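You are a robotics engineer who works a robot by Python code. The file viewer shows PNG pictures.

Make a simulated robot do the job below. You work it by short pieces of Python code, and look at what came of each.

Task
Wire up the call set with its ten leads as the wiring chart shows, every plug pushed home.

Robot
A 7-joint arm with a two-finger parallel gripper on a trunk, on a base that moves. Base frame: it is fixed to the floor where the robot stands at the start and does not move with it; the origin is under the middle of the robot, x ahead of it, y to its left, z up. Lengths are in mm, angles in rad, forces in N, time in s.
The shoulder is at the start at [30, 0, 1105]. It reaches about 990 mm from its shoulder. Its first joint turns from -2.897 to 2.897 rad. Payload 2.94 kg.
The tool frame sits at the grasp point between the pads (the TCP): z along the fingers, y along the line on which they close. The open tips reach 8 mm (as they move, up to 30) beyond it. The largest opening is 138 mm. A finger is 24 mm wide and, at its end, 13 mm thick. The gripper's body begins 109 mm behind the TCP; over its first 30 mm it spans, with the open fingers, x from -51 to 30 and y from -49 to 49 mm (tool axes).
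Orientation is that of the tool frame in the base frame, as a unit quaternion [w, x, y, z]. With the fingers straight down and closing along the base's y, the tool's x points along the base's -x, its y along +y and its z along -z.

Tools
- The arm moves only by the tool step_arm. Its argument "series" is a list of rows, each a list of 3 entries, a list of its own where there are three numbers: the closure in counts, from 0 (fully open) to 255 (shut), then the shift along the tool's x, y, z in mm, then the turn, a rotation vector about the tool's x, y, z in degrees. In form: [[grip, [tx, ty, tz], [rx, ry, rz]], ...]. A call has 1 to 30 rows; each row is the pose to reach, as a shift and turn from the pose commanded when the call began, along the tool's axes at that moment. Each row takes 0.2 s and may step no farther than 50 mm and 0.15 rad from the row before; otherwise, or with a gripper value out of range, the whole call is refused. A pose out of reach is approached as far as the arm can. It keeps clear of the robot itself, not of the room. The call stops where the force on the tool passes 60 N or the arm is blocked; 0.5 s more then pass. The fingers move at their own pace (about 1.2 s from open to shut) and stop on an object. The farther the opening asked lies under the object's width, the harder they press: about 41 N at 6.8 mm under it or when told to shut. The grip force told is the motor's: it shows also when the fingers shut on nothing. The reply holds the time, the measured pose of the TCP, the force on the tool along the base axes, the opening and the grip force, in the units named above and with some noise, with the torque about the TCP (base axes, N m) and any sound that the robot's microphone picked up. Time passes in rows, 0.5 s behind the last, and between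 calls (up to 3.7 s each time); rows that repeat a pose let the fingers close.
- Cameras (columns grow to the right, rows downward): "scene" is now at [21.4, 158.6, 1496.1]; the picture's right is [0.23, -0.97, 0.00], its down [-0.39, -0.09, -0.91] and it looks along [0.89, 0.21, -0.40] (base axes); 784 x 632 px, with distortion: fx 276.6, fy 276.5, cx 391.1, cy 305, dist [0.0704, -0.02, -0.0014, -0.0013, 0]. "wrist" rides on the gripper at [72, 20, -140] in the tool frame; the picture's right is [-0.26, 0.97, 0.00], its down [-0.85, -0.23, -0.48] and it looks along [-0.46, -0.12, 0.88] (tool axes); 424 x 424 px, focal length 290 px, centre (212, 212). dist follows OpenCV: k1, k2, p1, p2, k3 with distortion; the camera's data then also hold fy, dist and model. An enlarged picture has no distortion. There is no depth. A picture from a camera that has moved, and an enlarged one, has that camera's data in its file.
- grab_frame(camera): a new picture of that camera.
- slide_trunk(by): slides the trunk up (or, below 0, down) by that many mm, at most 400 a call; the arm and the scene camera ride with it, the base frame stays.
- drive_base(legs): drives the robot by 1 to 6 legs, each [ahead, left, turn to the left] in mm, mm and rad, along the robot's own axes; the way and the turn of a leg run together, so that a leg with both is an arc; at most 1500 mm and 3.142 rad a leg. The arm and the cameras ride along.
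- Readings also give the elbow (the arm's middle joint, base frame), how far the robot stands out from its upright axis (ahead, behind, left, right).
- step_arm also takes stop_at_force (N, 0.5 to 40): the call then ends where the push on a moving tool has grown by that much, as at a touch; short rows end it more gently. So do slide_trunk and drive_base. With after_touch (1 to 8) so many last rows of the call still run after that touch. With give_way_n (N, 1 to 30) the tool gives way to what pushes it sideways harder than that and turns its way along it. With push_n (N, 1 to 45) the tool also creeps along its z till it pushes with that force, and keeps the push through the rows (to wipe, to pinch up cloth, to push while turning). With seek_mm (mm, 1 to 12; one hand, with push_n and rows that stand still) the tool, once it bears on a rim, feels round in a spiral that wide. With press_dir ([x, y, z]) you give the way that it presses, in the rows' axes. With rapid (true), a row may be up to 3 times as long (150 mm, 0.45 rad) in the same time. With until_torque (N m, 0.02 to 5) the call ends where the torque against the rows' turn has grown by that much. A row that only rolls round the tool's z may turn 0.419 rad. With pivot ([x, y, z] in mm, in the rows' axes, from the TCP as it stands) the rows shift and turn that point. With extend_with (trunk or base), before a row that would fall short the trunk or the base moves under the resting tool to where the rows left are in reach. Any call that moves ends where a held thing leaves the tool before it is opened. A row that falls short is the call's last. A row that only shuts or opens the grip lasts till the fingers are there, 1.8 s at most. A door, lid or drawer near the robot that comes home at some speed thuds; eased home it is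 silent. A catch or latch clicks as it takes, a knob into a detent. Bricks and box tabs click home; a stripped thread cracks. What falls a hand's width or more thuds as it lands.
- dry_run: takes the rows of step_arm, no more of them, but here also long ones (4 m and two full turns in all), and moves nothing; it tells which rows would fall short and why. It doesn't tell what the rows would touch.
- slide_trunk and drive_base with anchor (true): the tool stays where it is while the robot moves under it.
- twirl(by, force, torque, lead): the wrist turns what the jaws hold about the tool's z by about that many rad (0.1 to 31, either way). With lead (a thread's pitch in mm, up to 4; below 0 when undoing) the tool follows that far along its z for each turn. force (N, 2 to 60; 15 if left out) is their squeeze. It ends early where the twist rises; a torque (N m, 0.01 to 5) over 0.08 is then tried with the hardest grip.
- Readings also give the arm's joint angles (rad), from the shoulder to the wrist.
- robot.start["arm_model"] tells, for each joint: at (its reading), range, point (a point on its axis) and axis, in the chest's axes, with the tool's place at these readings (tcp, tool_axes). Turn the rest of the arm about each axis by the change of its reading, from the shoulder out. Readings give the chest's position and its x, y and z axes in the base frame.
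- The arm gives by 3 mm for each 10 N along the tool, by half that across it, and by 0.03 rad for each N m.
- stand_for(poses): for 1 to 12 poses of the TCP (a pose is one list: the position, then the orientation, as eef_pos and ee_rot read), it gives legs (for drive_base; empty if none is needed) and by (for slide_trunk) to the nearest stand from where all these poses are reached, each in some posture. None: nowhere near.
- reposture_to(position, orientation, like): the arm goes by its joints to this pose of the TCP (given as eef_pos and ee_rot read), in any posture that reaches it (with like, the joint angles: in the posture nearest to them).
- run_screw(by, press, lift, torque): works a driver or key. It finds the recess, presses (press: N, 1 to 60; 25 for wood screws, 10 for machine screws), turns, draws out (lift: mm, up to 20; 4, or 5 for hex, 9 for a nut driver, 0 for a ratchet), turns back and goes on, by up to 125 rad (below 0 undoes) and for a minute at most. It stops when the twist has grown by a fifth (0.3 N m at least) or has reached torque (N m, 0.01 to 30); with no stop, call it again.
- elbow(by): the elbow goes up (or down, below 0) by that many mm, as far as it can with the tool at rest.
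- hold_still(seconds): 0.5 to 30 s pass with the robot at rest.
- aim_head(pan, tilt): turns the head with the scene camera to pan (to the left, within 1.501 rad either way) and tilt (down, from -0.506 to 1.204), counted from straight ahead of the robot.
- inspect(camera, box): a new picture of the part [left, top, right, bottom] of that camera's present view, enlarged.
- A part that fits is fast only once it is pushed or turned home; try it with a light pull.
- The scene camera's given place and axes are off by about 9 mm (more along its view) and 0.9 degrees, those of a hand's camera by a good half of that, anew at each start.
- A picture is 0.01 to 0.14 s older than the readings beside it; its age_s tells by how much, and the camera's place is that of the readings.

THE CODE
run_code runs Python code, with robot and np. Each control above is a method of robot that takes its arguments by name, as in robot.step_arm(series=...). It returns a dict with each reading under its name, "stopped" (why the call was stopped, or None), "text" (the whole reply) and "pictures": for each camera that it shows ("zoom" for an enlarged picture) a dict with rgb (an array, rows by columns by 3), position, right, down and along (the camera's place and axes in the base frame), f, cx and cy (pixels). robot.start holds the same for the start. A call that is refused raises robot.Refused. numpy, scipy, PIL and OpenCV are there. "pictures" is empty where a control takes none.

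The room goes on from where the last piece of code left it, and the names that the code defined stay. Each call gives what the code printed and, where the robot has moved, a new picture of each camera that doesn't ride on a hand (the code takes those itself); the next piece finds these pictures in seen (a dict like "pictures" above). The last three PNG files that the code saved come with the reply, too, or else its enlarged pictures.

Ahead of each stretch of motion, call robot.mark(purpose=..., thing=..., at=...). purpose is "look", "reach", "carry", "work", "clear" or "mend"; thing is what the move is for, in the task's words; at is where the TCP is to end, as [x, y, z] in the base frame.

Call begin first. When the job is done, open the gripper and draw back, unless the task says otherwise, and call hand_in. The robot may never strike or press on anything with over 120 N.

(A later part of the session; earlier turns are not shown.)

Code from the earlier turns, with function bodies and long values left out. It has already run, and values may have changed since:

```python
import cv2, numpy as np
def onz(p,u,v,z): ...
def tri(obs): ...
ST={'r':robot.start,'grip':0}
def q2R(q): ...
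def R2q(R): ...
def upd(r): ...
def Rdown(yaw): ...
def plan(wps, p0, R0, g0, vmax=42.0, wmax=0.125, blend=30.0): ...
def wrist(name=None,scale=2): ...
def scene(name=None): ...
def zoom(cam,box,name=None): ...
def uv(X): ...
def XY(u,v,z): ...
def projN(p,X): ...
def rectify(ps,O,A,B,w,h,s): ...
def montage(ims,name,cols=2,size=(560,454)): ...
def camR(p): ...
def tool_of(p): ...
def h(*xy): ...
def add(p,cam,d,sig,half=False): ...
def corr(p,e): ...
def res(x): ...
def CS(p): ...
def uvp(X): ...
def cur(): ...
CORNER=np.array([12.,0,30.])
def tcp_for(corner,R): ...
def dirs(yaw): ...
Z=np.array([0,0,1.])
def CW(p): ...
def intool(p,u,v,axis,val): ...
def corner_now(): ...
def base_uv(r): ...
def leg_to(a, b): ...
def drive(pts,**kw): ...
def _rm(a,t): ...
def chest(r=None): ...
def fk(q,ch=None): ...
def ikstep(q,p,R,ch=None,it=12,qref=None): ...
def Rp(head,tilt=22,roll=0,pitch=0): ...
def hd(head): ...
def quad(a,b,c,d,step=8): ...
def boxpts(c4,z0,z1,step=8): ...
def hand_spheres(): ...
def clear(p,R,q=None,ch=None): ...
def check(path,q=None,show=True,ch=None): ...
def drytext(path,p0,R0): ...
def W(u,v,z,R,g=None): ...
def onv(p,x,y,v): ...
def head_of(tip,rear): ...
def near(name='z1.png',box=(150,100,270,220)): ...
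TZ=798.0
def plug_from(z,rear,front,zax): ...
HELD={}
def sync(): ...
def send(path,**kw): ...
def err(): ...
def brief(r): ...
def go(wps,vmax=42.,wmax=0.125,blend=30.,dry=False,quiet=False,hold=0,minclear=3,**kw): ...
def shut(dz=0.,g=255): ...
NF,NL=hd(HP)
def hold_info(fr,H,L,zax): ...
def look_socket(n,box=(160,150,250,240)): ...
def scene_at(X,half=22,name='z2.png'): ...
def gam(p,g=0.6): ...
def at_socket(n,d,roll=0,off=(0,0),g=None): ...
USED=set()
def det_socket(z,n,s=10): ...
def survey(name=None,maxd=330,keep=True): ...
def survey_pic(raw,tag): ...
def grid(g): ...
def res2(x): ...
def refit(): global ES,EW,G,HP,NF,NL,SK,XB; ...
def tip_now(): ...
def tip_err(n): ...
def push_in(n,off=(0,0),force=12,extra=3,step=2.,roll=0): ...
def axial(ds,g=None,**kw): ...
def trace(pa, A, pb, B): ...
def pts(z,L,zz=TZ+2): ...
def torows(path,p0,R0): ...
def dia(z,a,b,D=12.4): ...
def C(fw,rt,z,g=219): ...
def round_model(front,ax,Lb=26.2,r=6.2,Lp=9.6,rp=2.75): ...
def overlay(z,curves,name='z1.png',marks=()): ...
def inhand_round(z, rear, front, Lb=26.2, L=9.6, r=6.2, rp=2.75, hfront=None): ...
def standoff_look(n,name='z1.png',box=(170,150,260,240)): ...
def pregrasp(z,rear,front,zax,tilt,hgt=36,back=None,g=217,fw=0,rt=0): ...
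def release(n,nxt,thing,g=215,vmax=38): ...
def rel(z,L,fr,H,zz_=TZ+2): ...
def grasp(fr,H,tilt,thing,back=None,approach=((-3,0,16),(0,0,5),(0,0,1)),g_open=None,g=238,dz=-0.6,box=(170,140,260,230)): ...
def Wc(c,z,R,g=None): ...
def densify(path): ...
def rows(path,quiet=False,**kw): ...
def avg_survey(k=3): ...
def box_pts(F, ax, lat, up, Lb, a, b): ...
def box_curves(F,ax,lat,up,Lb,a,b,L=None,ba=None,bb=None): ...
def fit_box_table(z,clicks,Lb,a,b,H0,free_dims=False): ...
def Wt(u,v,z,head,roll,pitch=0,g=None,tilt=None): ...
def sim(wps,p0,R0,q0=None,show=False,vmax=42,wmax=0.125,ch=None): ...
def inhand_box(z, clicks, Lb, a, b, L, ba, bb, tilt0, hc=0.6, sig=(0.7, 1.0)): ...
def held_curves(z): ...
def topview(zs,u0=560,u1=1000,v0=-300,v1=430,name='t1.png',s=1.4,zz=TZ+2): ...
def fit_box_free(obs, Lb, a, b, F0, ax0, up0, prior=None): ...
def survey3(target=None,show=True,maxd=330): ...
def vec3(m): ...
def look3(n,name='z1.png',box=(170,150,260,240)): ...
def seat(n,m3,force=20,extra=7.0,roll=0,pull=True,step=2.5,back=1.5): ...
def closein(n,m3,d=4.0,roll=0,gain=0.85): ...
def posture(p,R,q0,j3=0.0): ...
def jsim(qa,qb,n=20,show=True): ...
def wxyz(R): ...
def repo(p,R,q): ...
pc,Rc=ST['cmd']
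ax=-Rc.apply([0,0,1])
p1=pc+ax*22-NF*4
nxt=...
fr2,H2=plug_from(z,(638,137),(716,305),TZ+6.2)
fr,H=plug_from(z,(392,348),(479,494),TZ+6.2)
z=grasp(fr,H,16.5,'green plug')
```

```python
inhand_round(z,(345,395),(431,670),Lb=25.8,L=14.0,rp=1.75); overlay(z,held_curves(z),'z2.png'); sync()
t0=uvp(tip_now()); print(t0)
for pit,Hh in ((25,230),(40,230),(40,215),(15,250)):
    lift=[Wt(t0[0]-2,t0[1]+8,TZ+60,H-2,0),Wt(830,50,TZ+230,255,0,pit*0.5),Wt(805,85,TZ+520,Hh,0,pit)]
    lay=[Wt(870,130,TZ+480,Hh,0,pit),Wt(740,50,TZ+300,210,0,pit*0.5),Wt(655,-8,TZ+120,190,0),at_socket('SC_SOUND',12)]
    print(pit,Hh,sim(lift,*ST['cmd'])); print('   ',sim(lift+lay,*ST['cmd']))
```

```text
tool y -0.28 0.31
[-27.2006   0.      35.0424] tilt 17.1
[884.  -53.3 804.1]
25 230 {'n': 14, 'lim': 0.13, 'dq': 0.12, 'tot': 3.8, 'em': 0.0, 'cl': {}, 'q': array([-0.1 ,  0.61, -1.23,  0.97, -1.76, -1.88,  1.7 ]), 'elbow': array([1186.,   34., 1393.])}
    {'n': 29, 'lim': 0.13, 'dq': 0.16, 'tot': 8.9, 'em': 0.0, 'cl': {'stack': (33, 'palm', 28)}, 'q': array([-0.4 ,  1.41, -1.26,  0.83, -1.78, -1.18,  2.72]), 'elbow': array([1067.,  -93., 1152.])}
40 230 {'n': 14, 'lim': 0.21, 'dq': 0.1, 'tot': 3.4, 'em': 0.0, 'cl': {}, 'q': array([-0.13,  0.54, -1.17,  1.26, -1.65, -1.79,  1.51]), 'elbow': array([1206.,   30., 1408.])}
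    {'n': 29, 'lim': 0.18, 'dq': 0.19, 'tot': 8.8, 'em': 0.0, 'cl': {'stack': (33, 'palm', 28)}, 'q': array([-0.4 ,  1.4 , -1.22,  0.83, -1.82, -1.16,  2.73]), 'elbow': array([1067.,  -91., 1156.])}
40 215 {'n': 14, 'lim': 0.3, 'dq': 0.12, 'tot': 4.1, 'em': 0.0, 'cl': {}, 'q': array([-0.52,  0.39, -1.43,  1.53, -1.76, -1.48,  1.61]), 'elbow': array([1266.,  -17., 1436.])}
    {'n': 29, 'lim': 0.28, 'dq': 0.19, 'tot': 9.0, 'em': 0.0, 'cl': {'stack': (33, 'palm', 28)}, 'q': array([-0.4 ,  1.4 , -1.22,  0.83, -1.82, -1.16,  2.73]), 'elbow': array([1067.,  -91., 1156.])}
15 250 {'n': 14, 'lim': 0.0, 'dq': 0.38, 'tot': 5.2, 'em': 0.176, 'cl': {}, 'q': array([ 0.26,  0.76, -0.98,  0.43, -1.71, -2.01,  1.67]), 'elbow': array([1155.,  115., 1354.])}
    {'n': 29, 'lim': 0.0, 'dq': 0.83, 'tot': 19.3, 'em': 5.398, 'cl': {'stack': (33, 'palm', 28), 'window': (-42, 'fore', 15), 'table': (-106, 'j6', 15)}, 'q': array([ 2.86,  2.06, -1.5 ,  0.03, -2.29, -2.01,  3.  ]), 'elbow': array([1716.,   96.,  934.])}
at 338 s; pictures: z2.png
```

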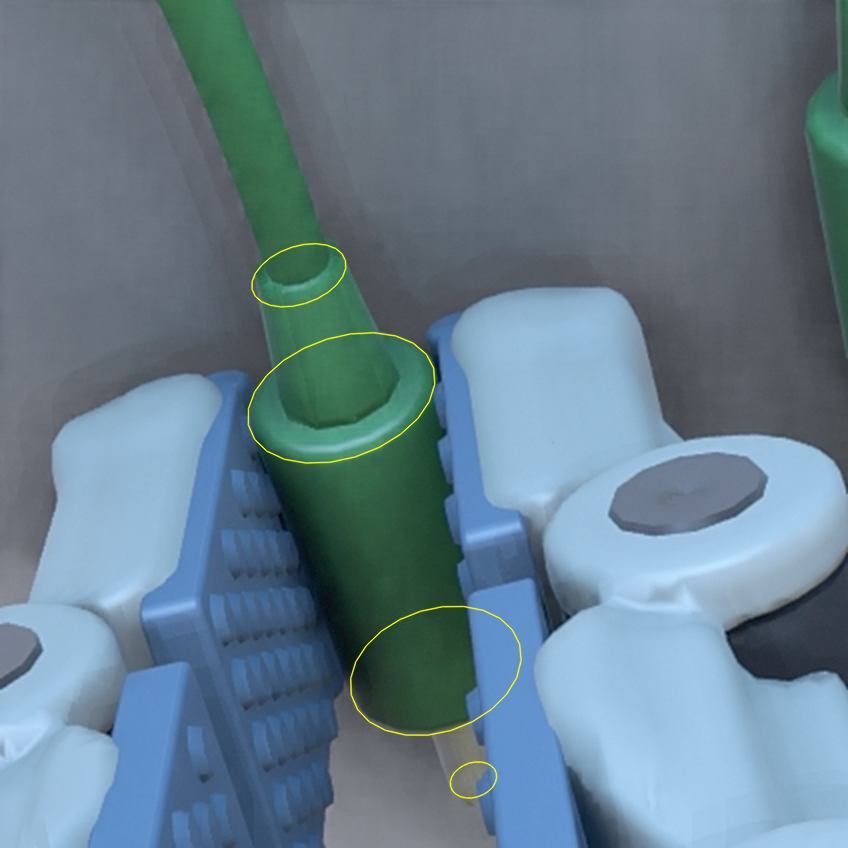

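```python
lift=[Wt(t0[0]-2,t0[1]+8,TZ+60,H-2,0),Wt(830,55,TZ+240,255,0,20),Wt(800,100,TZ+565,228,0,42)]
print(sim(lift,*ST['cmd']))
robot.mark(purpose='carry',thing='green lead, lifted clear of the blue one on its way to SCREEN SOUND',at=list(lift[-1][0]))
go(lift,vmax=30); zoom('scene',(420,150,640,370),'z1.png'); wrist('w1.png');
```

```text
{'n': 15, 'lim': 0.18, 'dq': 0.11, 'tot': 3.8, 'em': 0.0, 'cl': {}, 'q': array([-0.04,  0.54, -1.14,  1.13, -1.59, -1.81,  1.63]), 'elbow': array([1206.,   47., 1407.])}
rows 21 clear {'block': (49, 'finger', 0), 'table': (41, 'finger', 0)} limit margin 0.18 ikerr 0.000 q end [-0.04  0.54 -1.14  1.13 -1.59 -1.81  1.63] elbow [1205.7   47.  1407.1]
t 342.2 F uvz [ 0.  -0.4 -0.8] T [0.02, 0.01, 0.01] open 12.4 gf 12.7 J [-0.026, 0.499, -1.073, 1.147, -1.658, -1.778, 1.625] stopped None
at 343 s; pictures: scene, z1.png, w1.png
```

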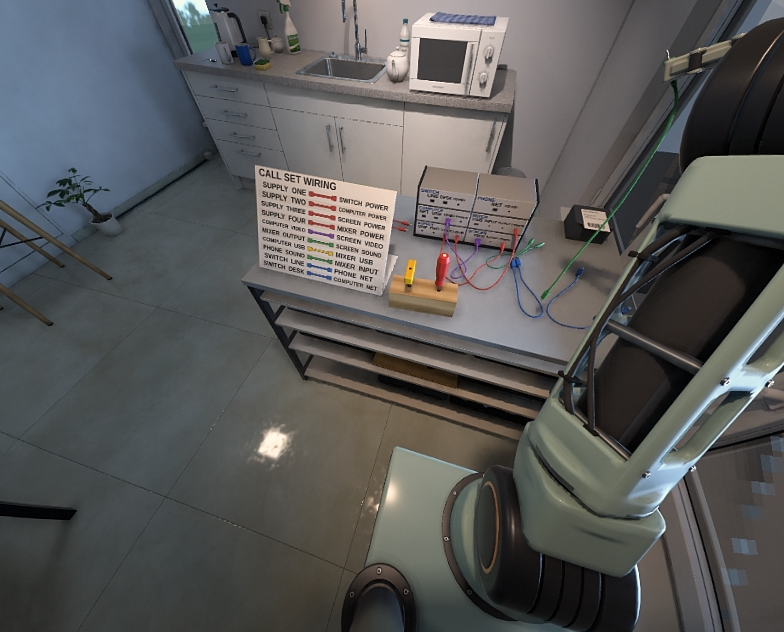

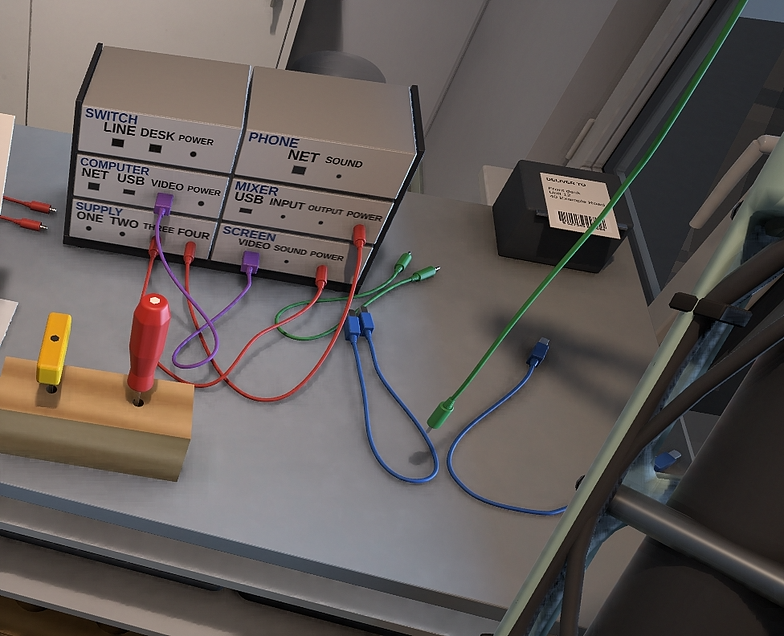

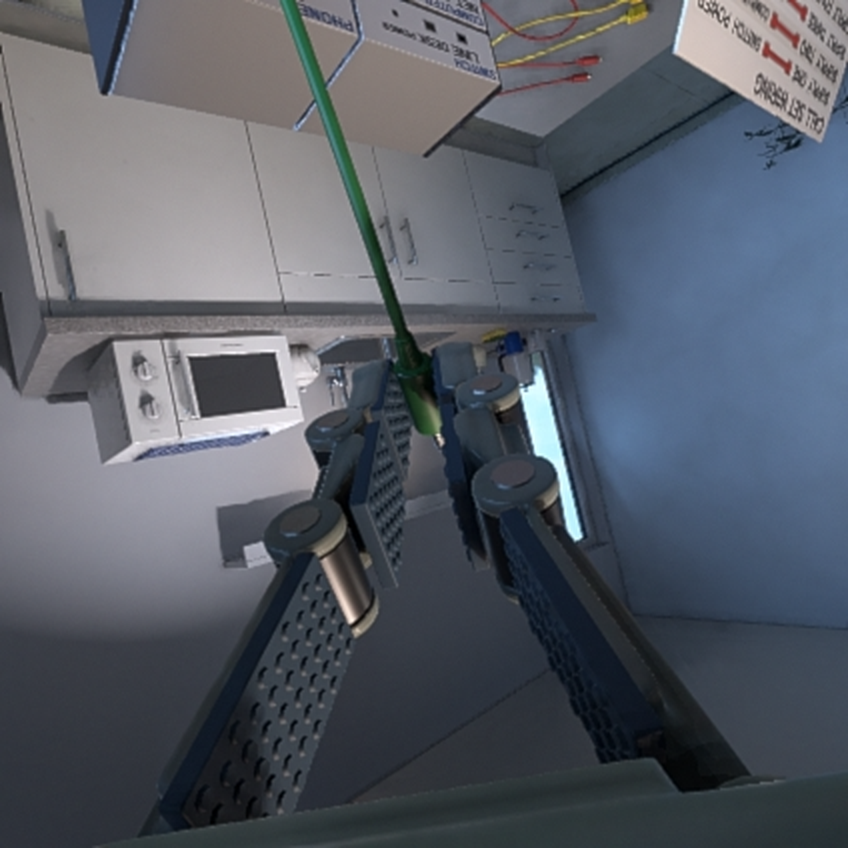

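```python
lay=[Wt(858,272,TZ+560,208,0,42),Wt(868,292,TZ+528,205,0,42),Wt(838,256,TZ+500,208,0,38),Wt(740,130,TZ+290,208,0,18),Wt(648,16,TZ+150,192,0,3),at_socket('SC_SOUND',18,off=(0,35)),at_socket('SC_SOUND',10)]
o=sim(lay,*ST['cmd'],show=4,vmax=30); print(o)
```

```text
0 [-0.    0.5  -1.08  1.15 -1.65 -1.78  1.62] elbow [1216.   53. 1414.] wrist [ 996.  315. 1497.]
4 [ 0.11  0.46 -1.16  1.25 -1.67 -1.75  1.6 ] elbow [1233.   74. 1422.] wrist [1076.  380. 1493.]
8 [ 0.08  0.48 -1.21  1.38 -1.71 -1.66  1.52] elbow [1229.   70. 1420.] wrist [1089.  391. 1453.]
12 [-0.16  0.55 -1.23  1.49 -1.8  -1.48  1.52] elbow [1204.   24. 1407.] wrist [1013.  319. 1402.]
16 [-0.3   0.69 -1.21  1.51 -1.82 -1.33  1.6 ] elbow [1168.  -19. 1376.] wrist [ 938.  245. 1342.]
20 [-0.43  0.88 -1.2   1.42 -1.84 -1.2   1.89] elbow [1134.  -70. 1325.] wrist [ 860.  147. 1285.]
24 [-0.46  1.13 -1.19  1.12 -1.89 -1.19  2.36] elbow [1097.  -99. 1248.] wrist [ 778.   46. 1225.]
28 [-0.4   1.36 -1.17  0.83 -1.88 -1.15  2.73] elbow [1068.  -90. 1168.] wrist [ 728.   -6. 1133.]
{'n': 30, 'lim': 0.23, 'dq': 0.12, 'tot': 5.4, 'em': 0.0, 'cl': {'window': (-5, 'j6', 6), 'stack': (31, 'palm', 29)}, 'q': array([-0.39,  1.38, -1.17,  0.81, -1.88, -1.14,  2.74]), 'elbow': array([1066.,  -87., 1161.])}
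at 343 s; pictures: none, as the robot has not moved
```

```python
lay=[Wt(856,272,TZ+560,202,0,42),Wt(866,292,TZ+528,198,0,42),Wt(836,256,TZ+500,200,0,38),Wt(740,130,TZ+290,205,0,18),Wt(648,16,TZ+150,192,0,3),at_socket('SC_SOUND',18,off=(0,35)),at_socket('SC_SOUND',10)]
o=sim(lay,*ST['cmd'],vmax=28); print(o)
robot.mark(purpose='carry',thing='green plug to SCREEN SOUND, laying its lead out',at=list(lay[-1][0]))
go(lay,vmax=28,blend=20,hold=2); z,m3=look3('SC_SOUND'); wrist('w1.png'); zoom('scene',(470,210,670,410),'z2.png');
```

```text
{'n': 32, 'lim': 0.24, 'dq': 0.11, 'tot': 5.5, 'em': 0.0, 'cl': {'window': (23, 'j6', 6), 'stack': (31, 'palm', 31)}, 'q': array([-0.38,  1.37, -1.15,  0.81, -1.89, -1.13,  2.74]), 'elbow': array([1066.,  -86., 1163.])}
rows 34 clear {'stack': (31, 'palm', 31), 'window': (21, 'j6', 6), 'table': (58, 'finger', 31)} limit margin 0.24 ikerr 0.000 q end [-0.38  1.37 -1.15  0.81 -1.89 -1.13  2.74] elbow [1065.9  -85.7 1162.7]
t 350.4 F uvz [-0.7  0.1  0. ] T [0.01, 0.0, 0.02] open 12.4 gf 12.2 J [-0.396, 1.37, -1.154, 0.833, -1.895, -1.131, 2.738] stopped None
   >> mean force: [-0.69, -0.49, -0.26]
panel offset fwd,left,up [-0.88 -0.05  0.06] {'MI_USB': 0.02, 'MI_OUTPUT': 0.02}
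tip vs socket [-11.54  -0.17  -1.7 ]
at 350 s; pictures: scene, z1.png, w1.png, z2.png
```

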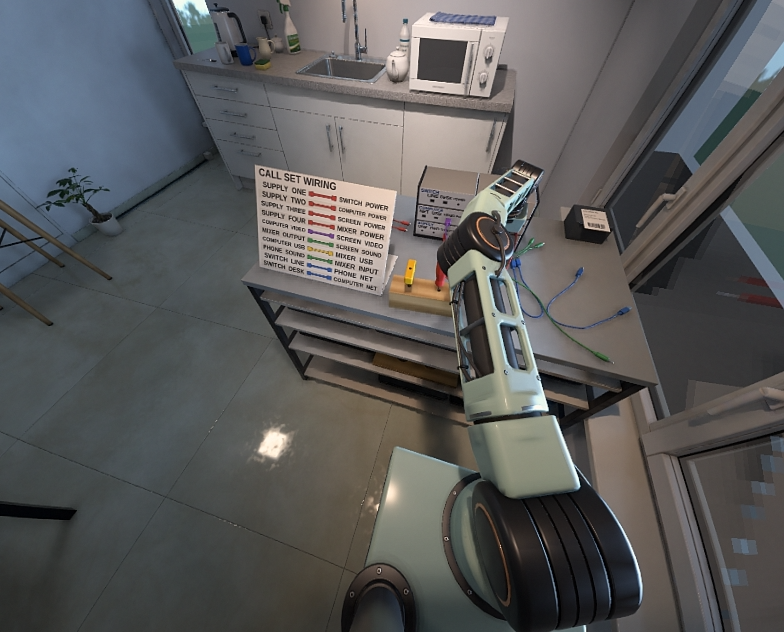

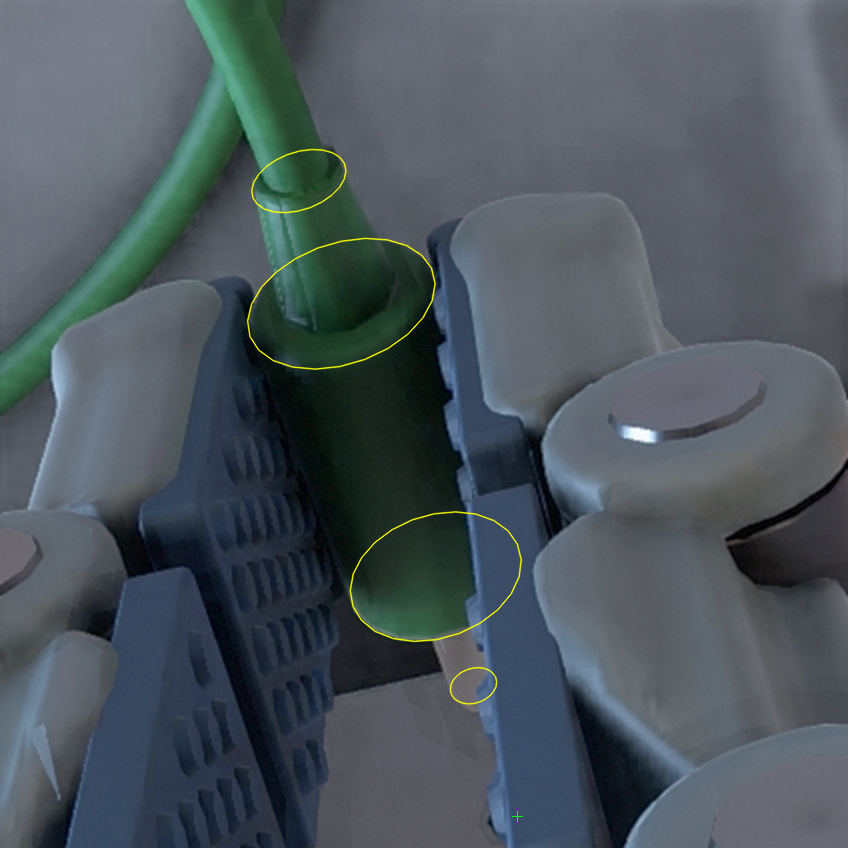

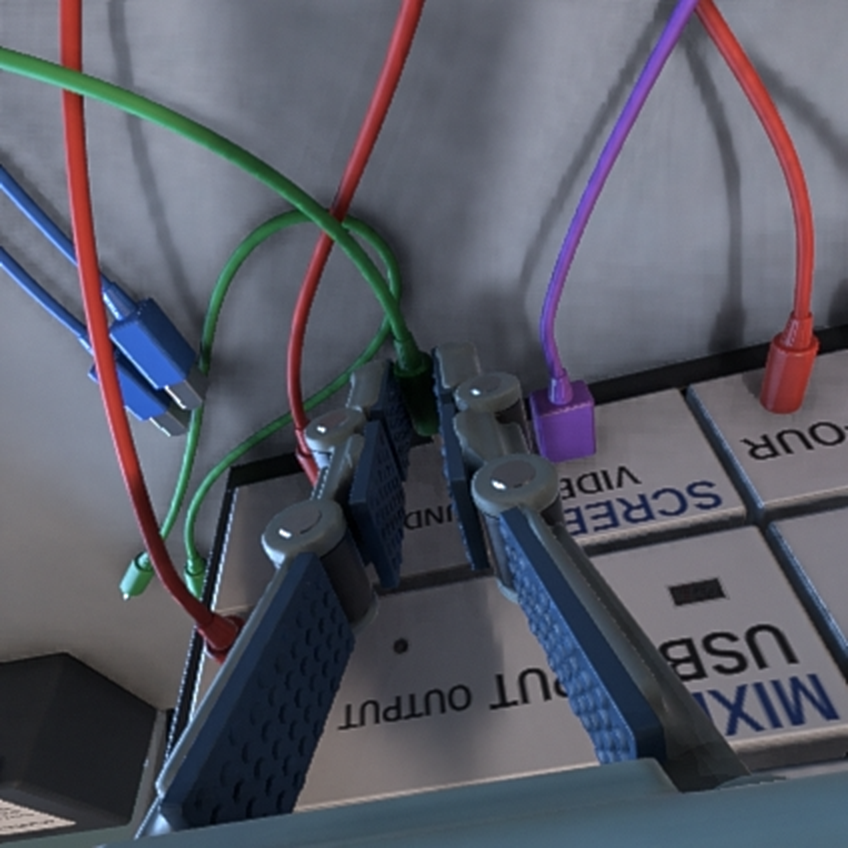

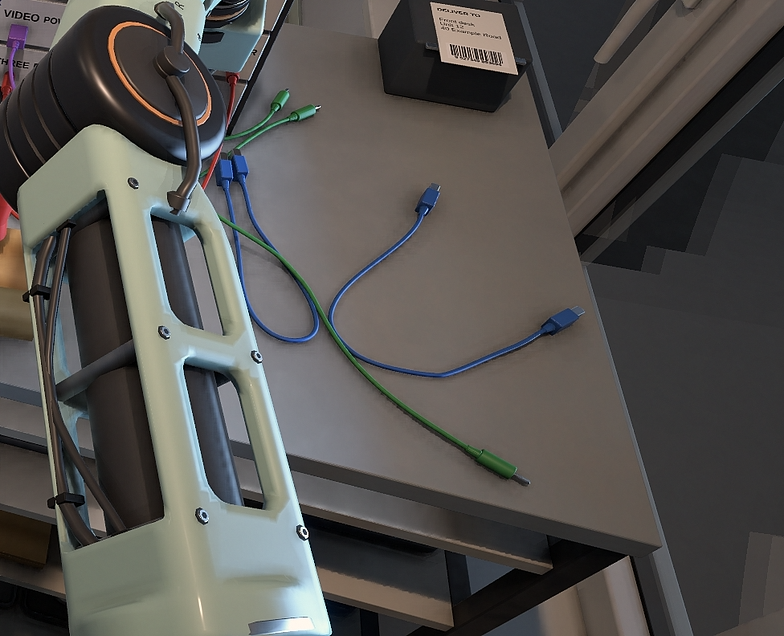

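```python
z,m3=closein('SC_SOUND',m3,d=4,gain=0.75)
if np.abs((tip_err('SC_SOUND')-m3)[1:]).max()<1.5:
    ok=seat('SC_SOUND',m3,force=17); z=CW(zoom('wrist',(170,150,260,240))); overlay(z,held_curves(z),'z2.png')
```

```text
panel offset fwd,left,up [ 0.59 -0.93  0.46] {'MI_USB': 0.09, 'MI_OUTPUT': 0.09}
tip vs socket [-2.62  1.16 -1.42]
t 354.3 F uvz [12.4 -0.4 -0.1] T [0.08, -0.21, 0.06] open 12.4 gf 13.0 J [-0.216, 1.459, -1.171, 0.44, -1.92, -1.227, 2.929] stopped None
   >> heard: snap
pushed: tip [14.06  0.66 -0.73] SNAP
t 355.2 F uvz [-8.9 -1.  -1.5] T [-0.06, 0.12, 0.04] open 12.4 gf 11.9 J [-0.283, 1.428, -1.162, 0.586, -1.902, -1.175, 2.852] stopped None
pulled: tip [14.12  1.77 -1.83] force along 8.9
at 355 s; pictures: scene, z1.png, z2.png
```

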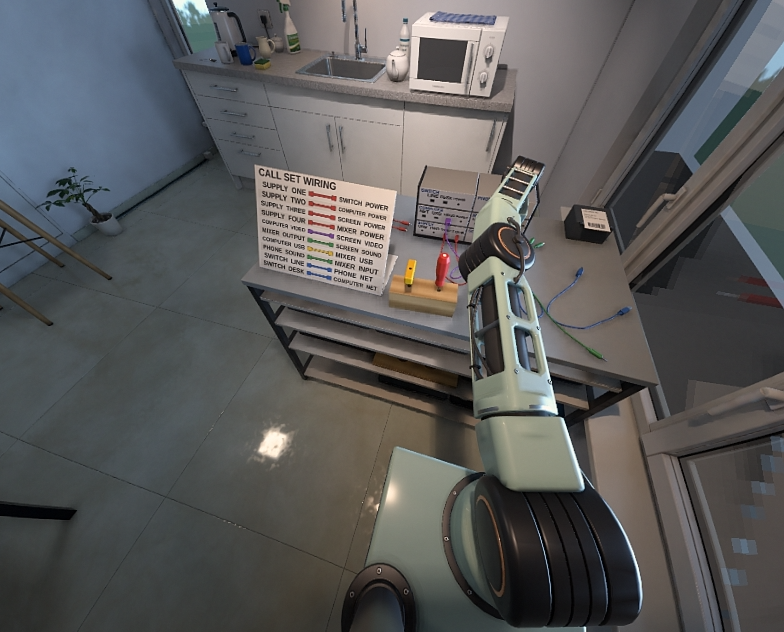

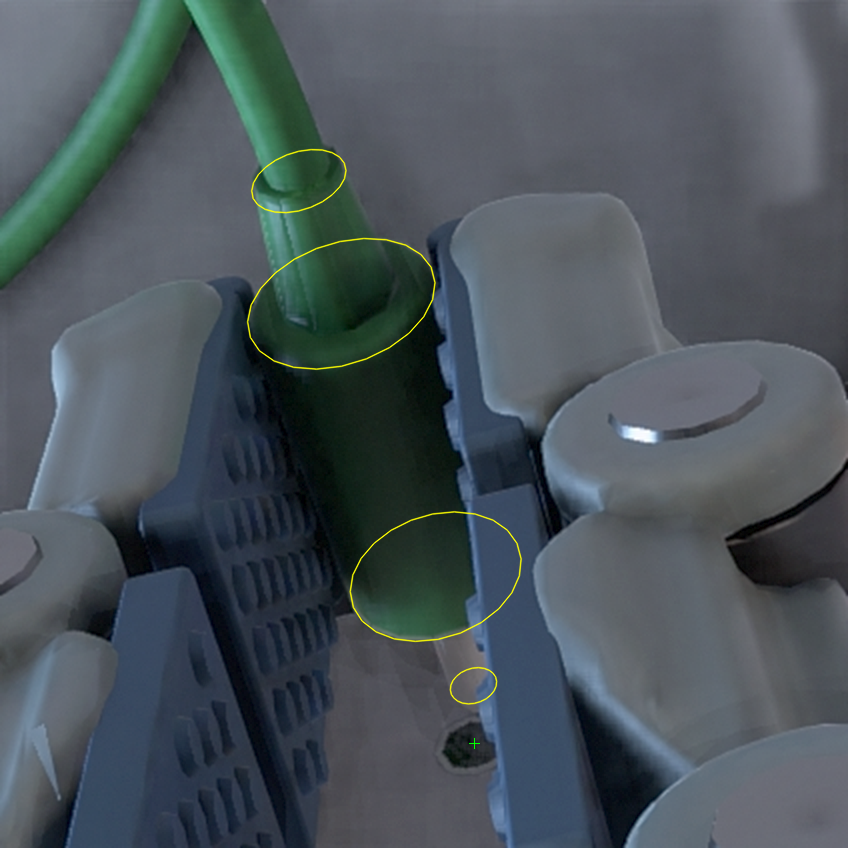

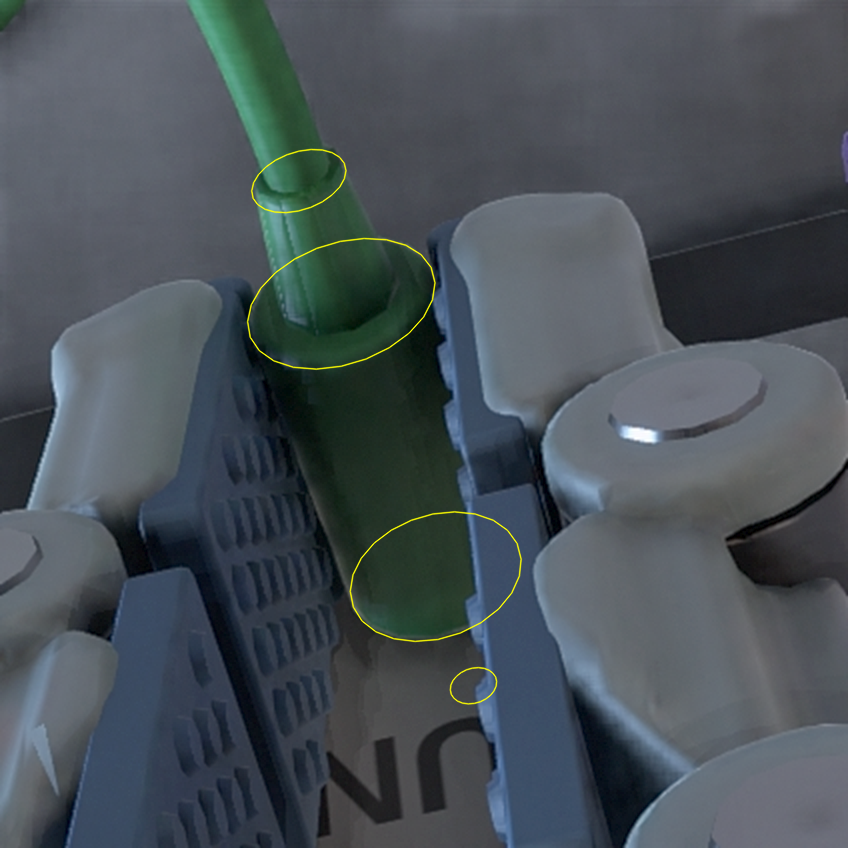

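```python
zs=CS(zoom('scene',(570,325,625,380),'z1.png'))
```

```text
at 355 s; pictures: z1.png
```

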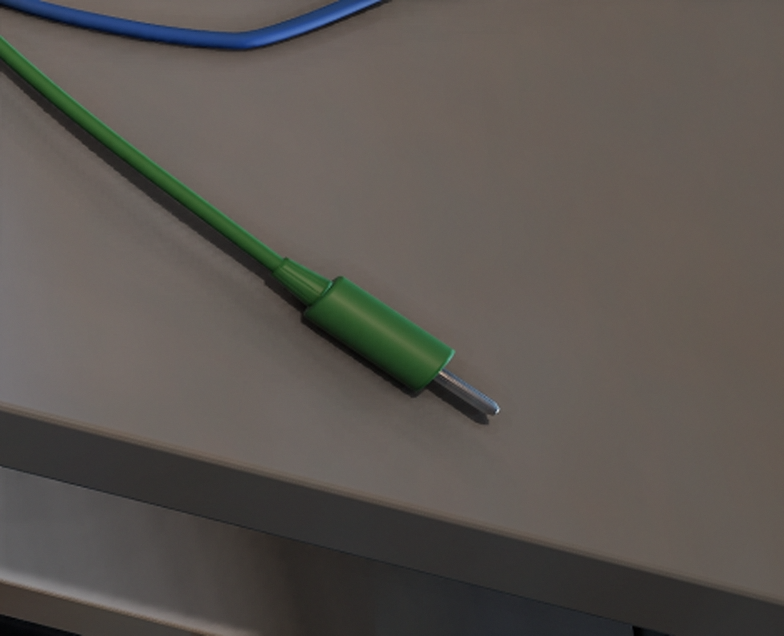

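```python
wp,H=pregrasp(zs,(322,296),(438,372),TZ+6.2,23,hgt=40)
pc,Rc=ST['cmd']; ax=-Rc.apply([0,0,1]); p1=pc+ax*22-NF*4
nxt=[W(670,-5,TZ+150,Rp(200,17),217),W(780,90,TZ+170,Rp(275,12),217),W(890,220,TZ+130,Rp(355,16),217),wp]
o=sim(nxt,p1,Rc,show=4,vmax=44); print(o)
HELD_old=dict(HELD); R=wp[1]; HELD.update(tilt=23.,tip=CORNER+R.inv().apply(hd(H)[0]*37.5+Z*6.6))
car=[Wt(935,285,TZ+70,H,0),Wt(900,140,TZ+190,355,0),Wt(770,0,TZ+230,270,0),Wt(650,0,TZ+180,195,0),at_socket('MI_OUTPUT',16,off=(0,25)),at_socket('MI_OUTPUT',10),at_socket('MI_OUTPUT',-20)]
print(sim(car,wp[0],wp[1],o['q'],show=4)); HELD.update(HELD_old)
```

```text
plug front [948.  305.6 804.2] heading 60.2
0 [-0.34  1.33 -1.16  0.74 -1.91 -1.22  2.71] elbow [1064.  -71. 1178.] wrist [ 720.    1. 1165.]
4 [-0.35  1.13 -1.12  0.93 -1.95 -1.36  2.1 ] elbow [1084.  -67. 1245.] wrist [ 752.   51. 1245.]
8 [-0.28  1.07 -1.07  0.98 -2.01 -1.48  1.53] elbow [1086.  -43. 1263.] wrist [ 766.  102. 1255.]
12 [-0.22  1.04 -1.03  0.99 -2.12 -1.59  1.01] elbow [1087.  -23. 1273.] wrist [ 774.  137. 1264.]
16 [-0.15  1.03 -0.99  1.   -2.24 -1.66  0.47] elbow [1084.   -1. 1273.] wrist [ 782.  177. 1253.]
20 [-0.11  1.02 -0.95  1.06 -2.39 -1.65 -0.08] elbow [1084.   12. 1275.] wrist [ 794.  207. 1237.]
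24 [-0.1   0.98 -0.92  1.18 -2.55 -1.54 -0.62] elbow [1091.   14. 1286.] wrist [ 818.  225. 1220.]
28 [-0.15  0.98 -0.88  1.32 -2.7  -1.32 -1.06] elbow [1092.   -2. 1287.] wrist [ 832.  209. 1178.]
32 [-0.19  0.94 -0.82  1.53 -2.83 -1.   -1.46] elbow [1100.  -14. 1297.] wrist [ 868.  194. 1133.]
{'n': 35, 'lim': 0.0, 'dq': 0.15, 'tot': 8.7, 'em': 0.0, 'cl': {}, 'q': array([-0.19,  0.93, -0.8 ,  1.6 , -2.86, -0.89, -1.58]), 'elbow': array([1102.,  -15., 1301.])}
0 [-0.23  0.92 -0.81  1.58 -2.86 -0.93 -1.56] elbow [1105.  -24. 1303.] wrist [ 874.  177. 1131.]
4 [-0.25  0.98 -0.89  1.29 -2.78 -1.36 -1.16] elbow [1096.  -31. 1286.] wrist [ 811.  149. 1188.]
8 [-0.16  1.04 -0.92  0.96 -2.62 -1.74 -0.67] elbow [1082.   -5. 1267.] wrist [ 767.  150. 1240.]
12 [-0.04  1.1  -0.91  0.7  -2.4  -1.97 -0.1 ] elbow [1071.   31. 1249.] wrist [ 746.  162. 1272.]
16 [-0.    1.1  -0.89  0.63 -2.2  -1.97  0.47] elbow [1071.   44. 1248.] wrist [ 745.  169. 1285.]
20 [-0.08  1.02 -0.91  0.78 -2.08 -1.82  0.93] elbow [1083.   19. 1273.] wrist [ 761.  157. 1298.]
24 [-0.22  0.96 -0.98  0.99 -2.   -1.59  1.33] elbow [1098.  -20. 1294.] wrist [ 782.  134. 1293.]
28 [-0.36  0.97 -1.07  1.14 -1.93 -1.35  1.76] elbow [1109.  -61. 1295.] wrist [ 795.   96. 1274.]
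32 [-0.48  1.05 -1.17  1.16 -1.91 -1.18  2.29] elbow [1110. -101. 1271.] wrist [ 789.   40. 1251.]
36 [-0.34  1.31 -1.17  0.77 -1.88 -1.12  2.73] elbow [1064.  -68. 1185.] wrist [ 723.   14. 1173.]
{'n': 37, 'lim': 0.0, 'dq': 0.16, 'tot': 11.4, 'em': 0.0, 'cl': {}, 'q': array([-0.34,  1.31, -1.17,  0.77, -1.88, -1.12,  2.73]), 'elbow': array([1064.,  -68., 1185.])}
at 355 s; pictures: none, as the robot has not moved
```

```python
nxt=[W(675,-5,TZ+150,Rp(205,17),217),W(800,80,TZ+160,Rp(285,12),217),W(900,210,TZ+120,Rp(365,16),217),wp]
print(sim(nxt,p1,Rc,vmax=46,wmax=0.135))
def release(n,nxt,thing,g=215,vmax=42,wmax=0.135,out=22):
    pc,Rc=ST['cmd']; p1=pc+NF*1.8; ax=-Rc.apply([0,0,1])
    path=[(p1,Rc,g),(p1,Rc,g),(p1+ax*6-NF*2,Rc,g),(p1+ax*out-NF*6,Rc,g)]
    rest=plan(nxt,path[-1][0],Rc,g,vmax=vmax,wmax=wmax,blend=20); rest+=[rest[-1]]
    w,_=check(path+rest); txt=drytext(path+rest,pc,Rc)
    if 'every row is in reach' not in txt: raise RuntimeError(txt)
    w,_=check((path+rest)[4:],show=False); bad={k:v for k,v in w.items() if v[0]<3 and v[1]!='finger'}
    if bad: raise RuntimeError(str(bad))
    robot.mark(purpose='clear',thing='plug in '+n,at=list(path[-1][0]))
    r=rows(path,quiet=True); USED.add(n)
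    if r['stopped']: brief(r); return r
    robot.mark(purpose='reach',thing=thing,at=list(rest[-1][0]))
    while rest:
        ch,rest=rest[:30],rest[30:]; r=send(ch)
        if r['stopped']: break
    brief(r); print(err()); return r
r=release('SC_SOUND',nxt,'free green plug',g=217,vmax=46)
z=near(box=(150,100,270,220)); zoom('scene',(420,210,600,390),'z2.png');
```

```text
{'n': 32, 'lim': 0.0, 'dq': 0.17, 'tot': 8.5, 'em': 0.0, 'cl': {}, 'q': array([-0.19,  0.93, -0.8 ,  1.6 , -2.86, -0.89, -1.58]), 'elbow': array([1102.,  -15., 1301.])}
rows 37 clear {'stack': (7, 'palm', 0), 'table': (61, 'finger', 0)} limit margin 0.00 ikerr 0.000 q end [-0.19  0.93 -0.8   1.6  -2.86 -0.89 -1.58] elbow [1102.3  -14.6 1300.8]
t 363.9 F uvz [-0.9 -0.3 -0.5] T [-0.01, 0.04, 0.03] open 20.9 gf 0.1 J [-0.342, 1.093, -1.08, 1.602, -2.534, -0.979, -1.806] stopped None
(array([ 1.3, -0.5, -1.2]), array([ 0.07, -0.56,  0.09]))
at 364 s; pictures: scene, z1.png, z2.png
```

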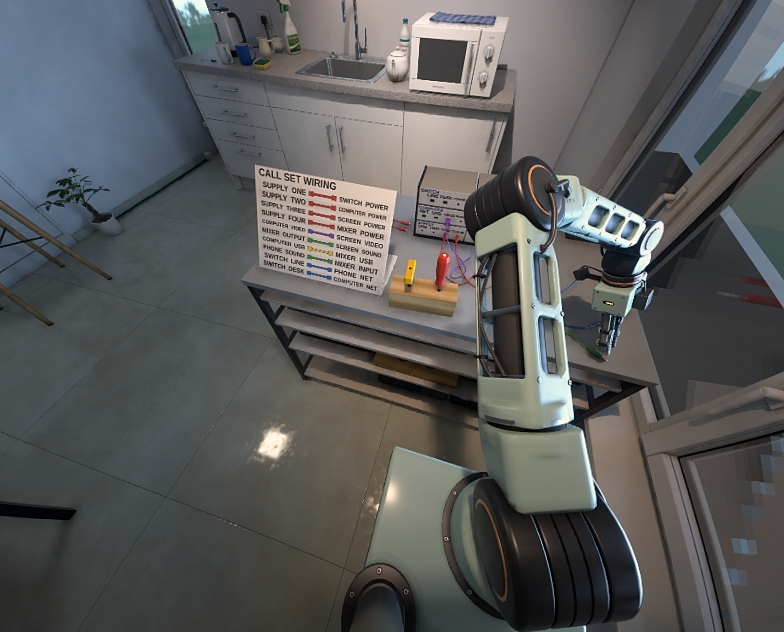

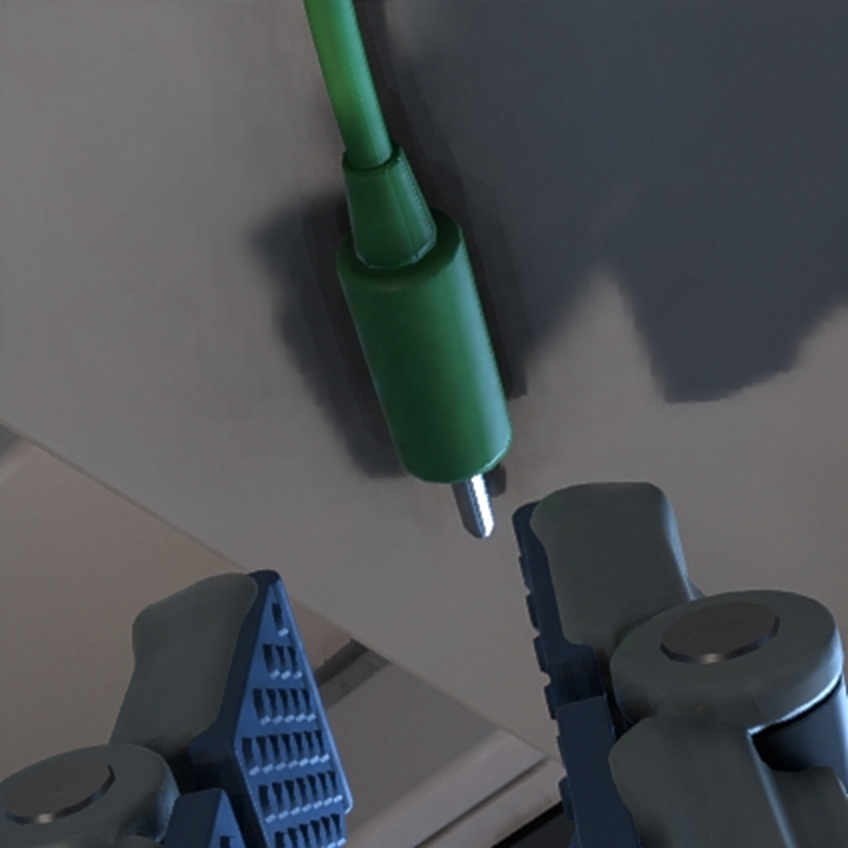

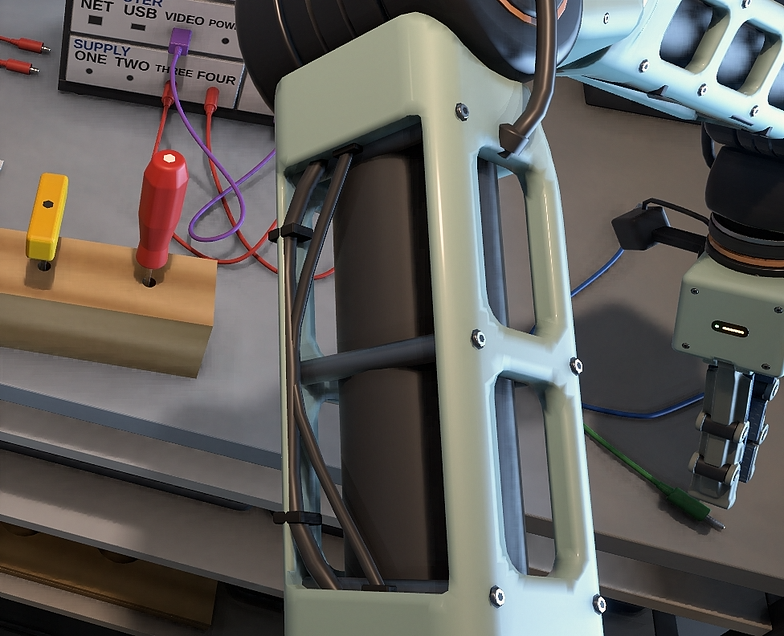

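```python
fr,H=plug_from(z,(400,250),(457,443),TZ+6.2)
z=grasp(fr,H,22,'free green plug',back=24.0)
```

```text
rear [930.3 282.5 804.2] front [943.2 304.2 804.2] len 25.2 head 59.4
t 365.8 F uvz [ 1.2 -0.5  2.8] T [0.0, 0.0, 0.02] open 12.6 gf 14.5 J [-0.3, 1.152, -1.023, 1.571, -2.489, -0.942, -1.789] stopped None
   >> mean force: [1.28, -0.26, 3.44]
corner [930.5 283.4 798.1] want [931.  283.5 796.4] (array([ 0.5, -0.8,  0.6]), array([-0.02, -0.45,  0.08]))
at 366 s; pictures: scene, z1.png
```

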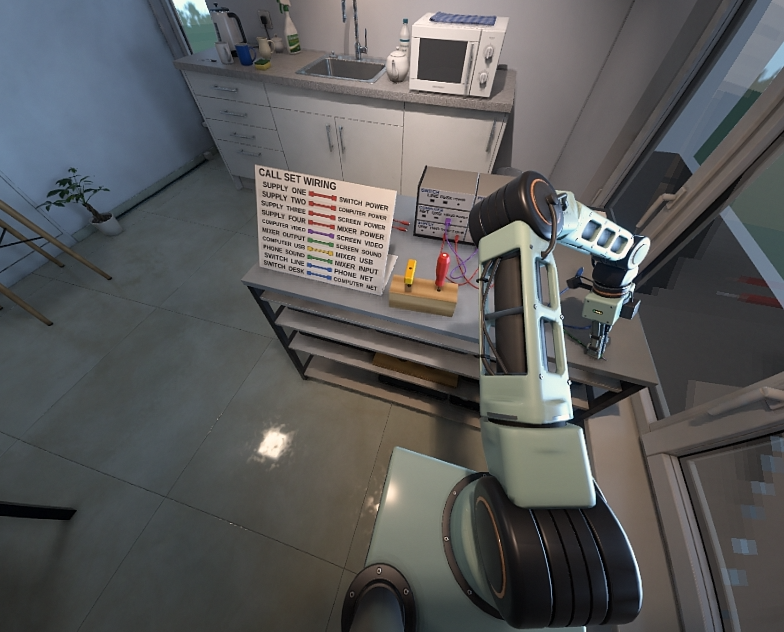

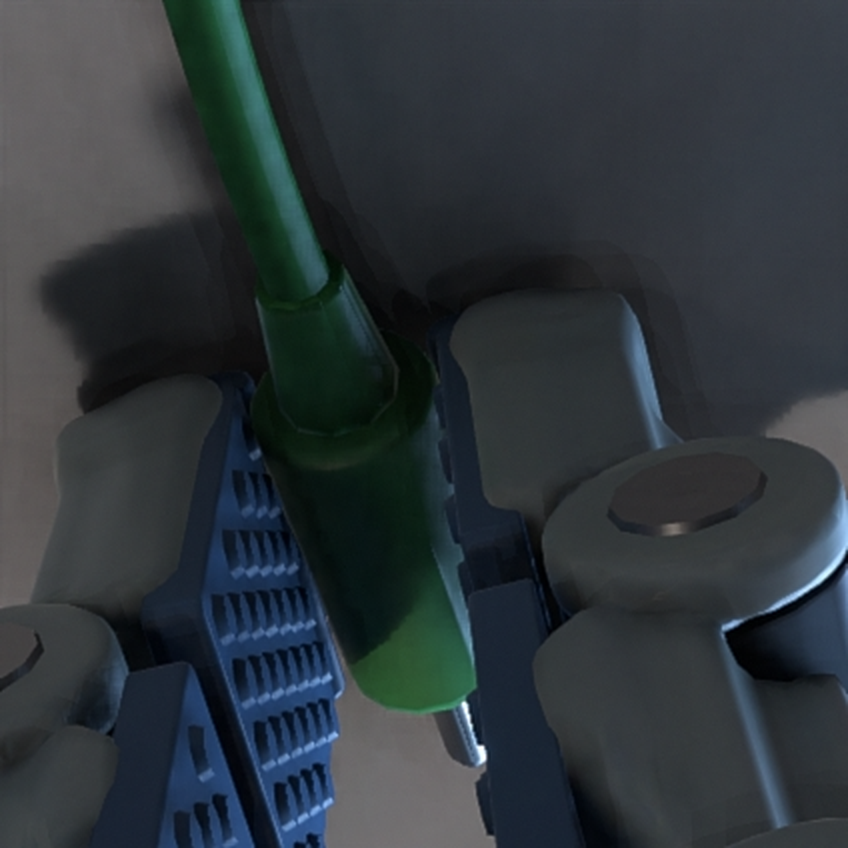

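```python
inhand_round(z,(345,400),(427,648),Lb=25.6,L=14.0,rp=1.75); overlay(z,held_curves(z),'z2.png'); sync()
t0=uvp(tip_now())
car=[Wt(t0[0]-8,t0[1]-18,TZ+60,H-3,0),Wt(925,120,TZ+170,355,0),Wt(800,-45,TZ+220,272,0),Wt(660,-20,TZ+180,198,0),at_socket('MI_OUTPUT',18,off=(2,22)),at_socket('MI_OUTPUT',9)]
o=sim(car+[at_socket('MI_OUTPUT',-20)],*ST['cmd'],vmax=36,wmax=0.135); print(o)
robot.mark(purpose='carry',thing='second green plug to MIXER OUTPUT',at=list(car[-1][0]))
go(car,vmax=36,wmax=0.135,hold=2); z,m3=look3('MI_OUTPUT'); wrist('w1.png');
```

```text
tool y -0.39 0.19
[-26.2137   0.      38.629 ] tilt 22.4
{'n': 35, 'lim': 0.06, 'dq': 0.16, 'tot': 10.2, 'em': 0.0, 'cl': {}, 'q': array([-0.35,  1.4 , -1.4 ,  0.75, -1.65, -1.22,  2.72]), 'elbow': array([1061.,  -74., 1161.])}
rows 36 clear {'stack': (36, 'finger', 33), 'table': (43, 'finger', 0)} limit margin 0.06 ikerr 0.000 q end [-0.47  1.36 -1.4   1.   -1.64 -1.21  2.59] elbow [1077.3 -112.1 1174.2]
t 373.6 F uvz [ 0.2  0.2 -0.7] T [0.01, -0.02, -0.01] open 12.6 gf 14.2 J [-0.466, 1.29, -1.265, 1.014, -1.77, -1.126, 2.592] stopped None
   >> mean force: [-0.24, -0.1, -0.33]
panel offset fwd,left,up [-0.51  0.09  0.1 ] {'PH_SOUND': 0.13, 'MI_USB': 0.13, 'MI_INPUT': 0.01}
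tip vs socket [-9.9   0.5  -0.94]
at 374 s; pictures: scene, z2.png, z1.png, w1.png
```

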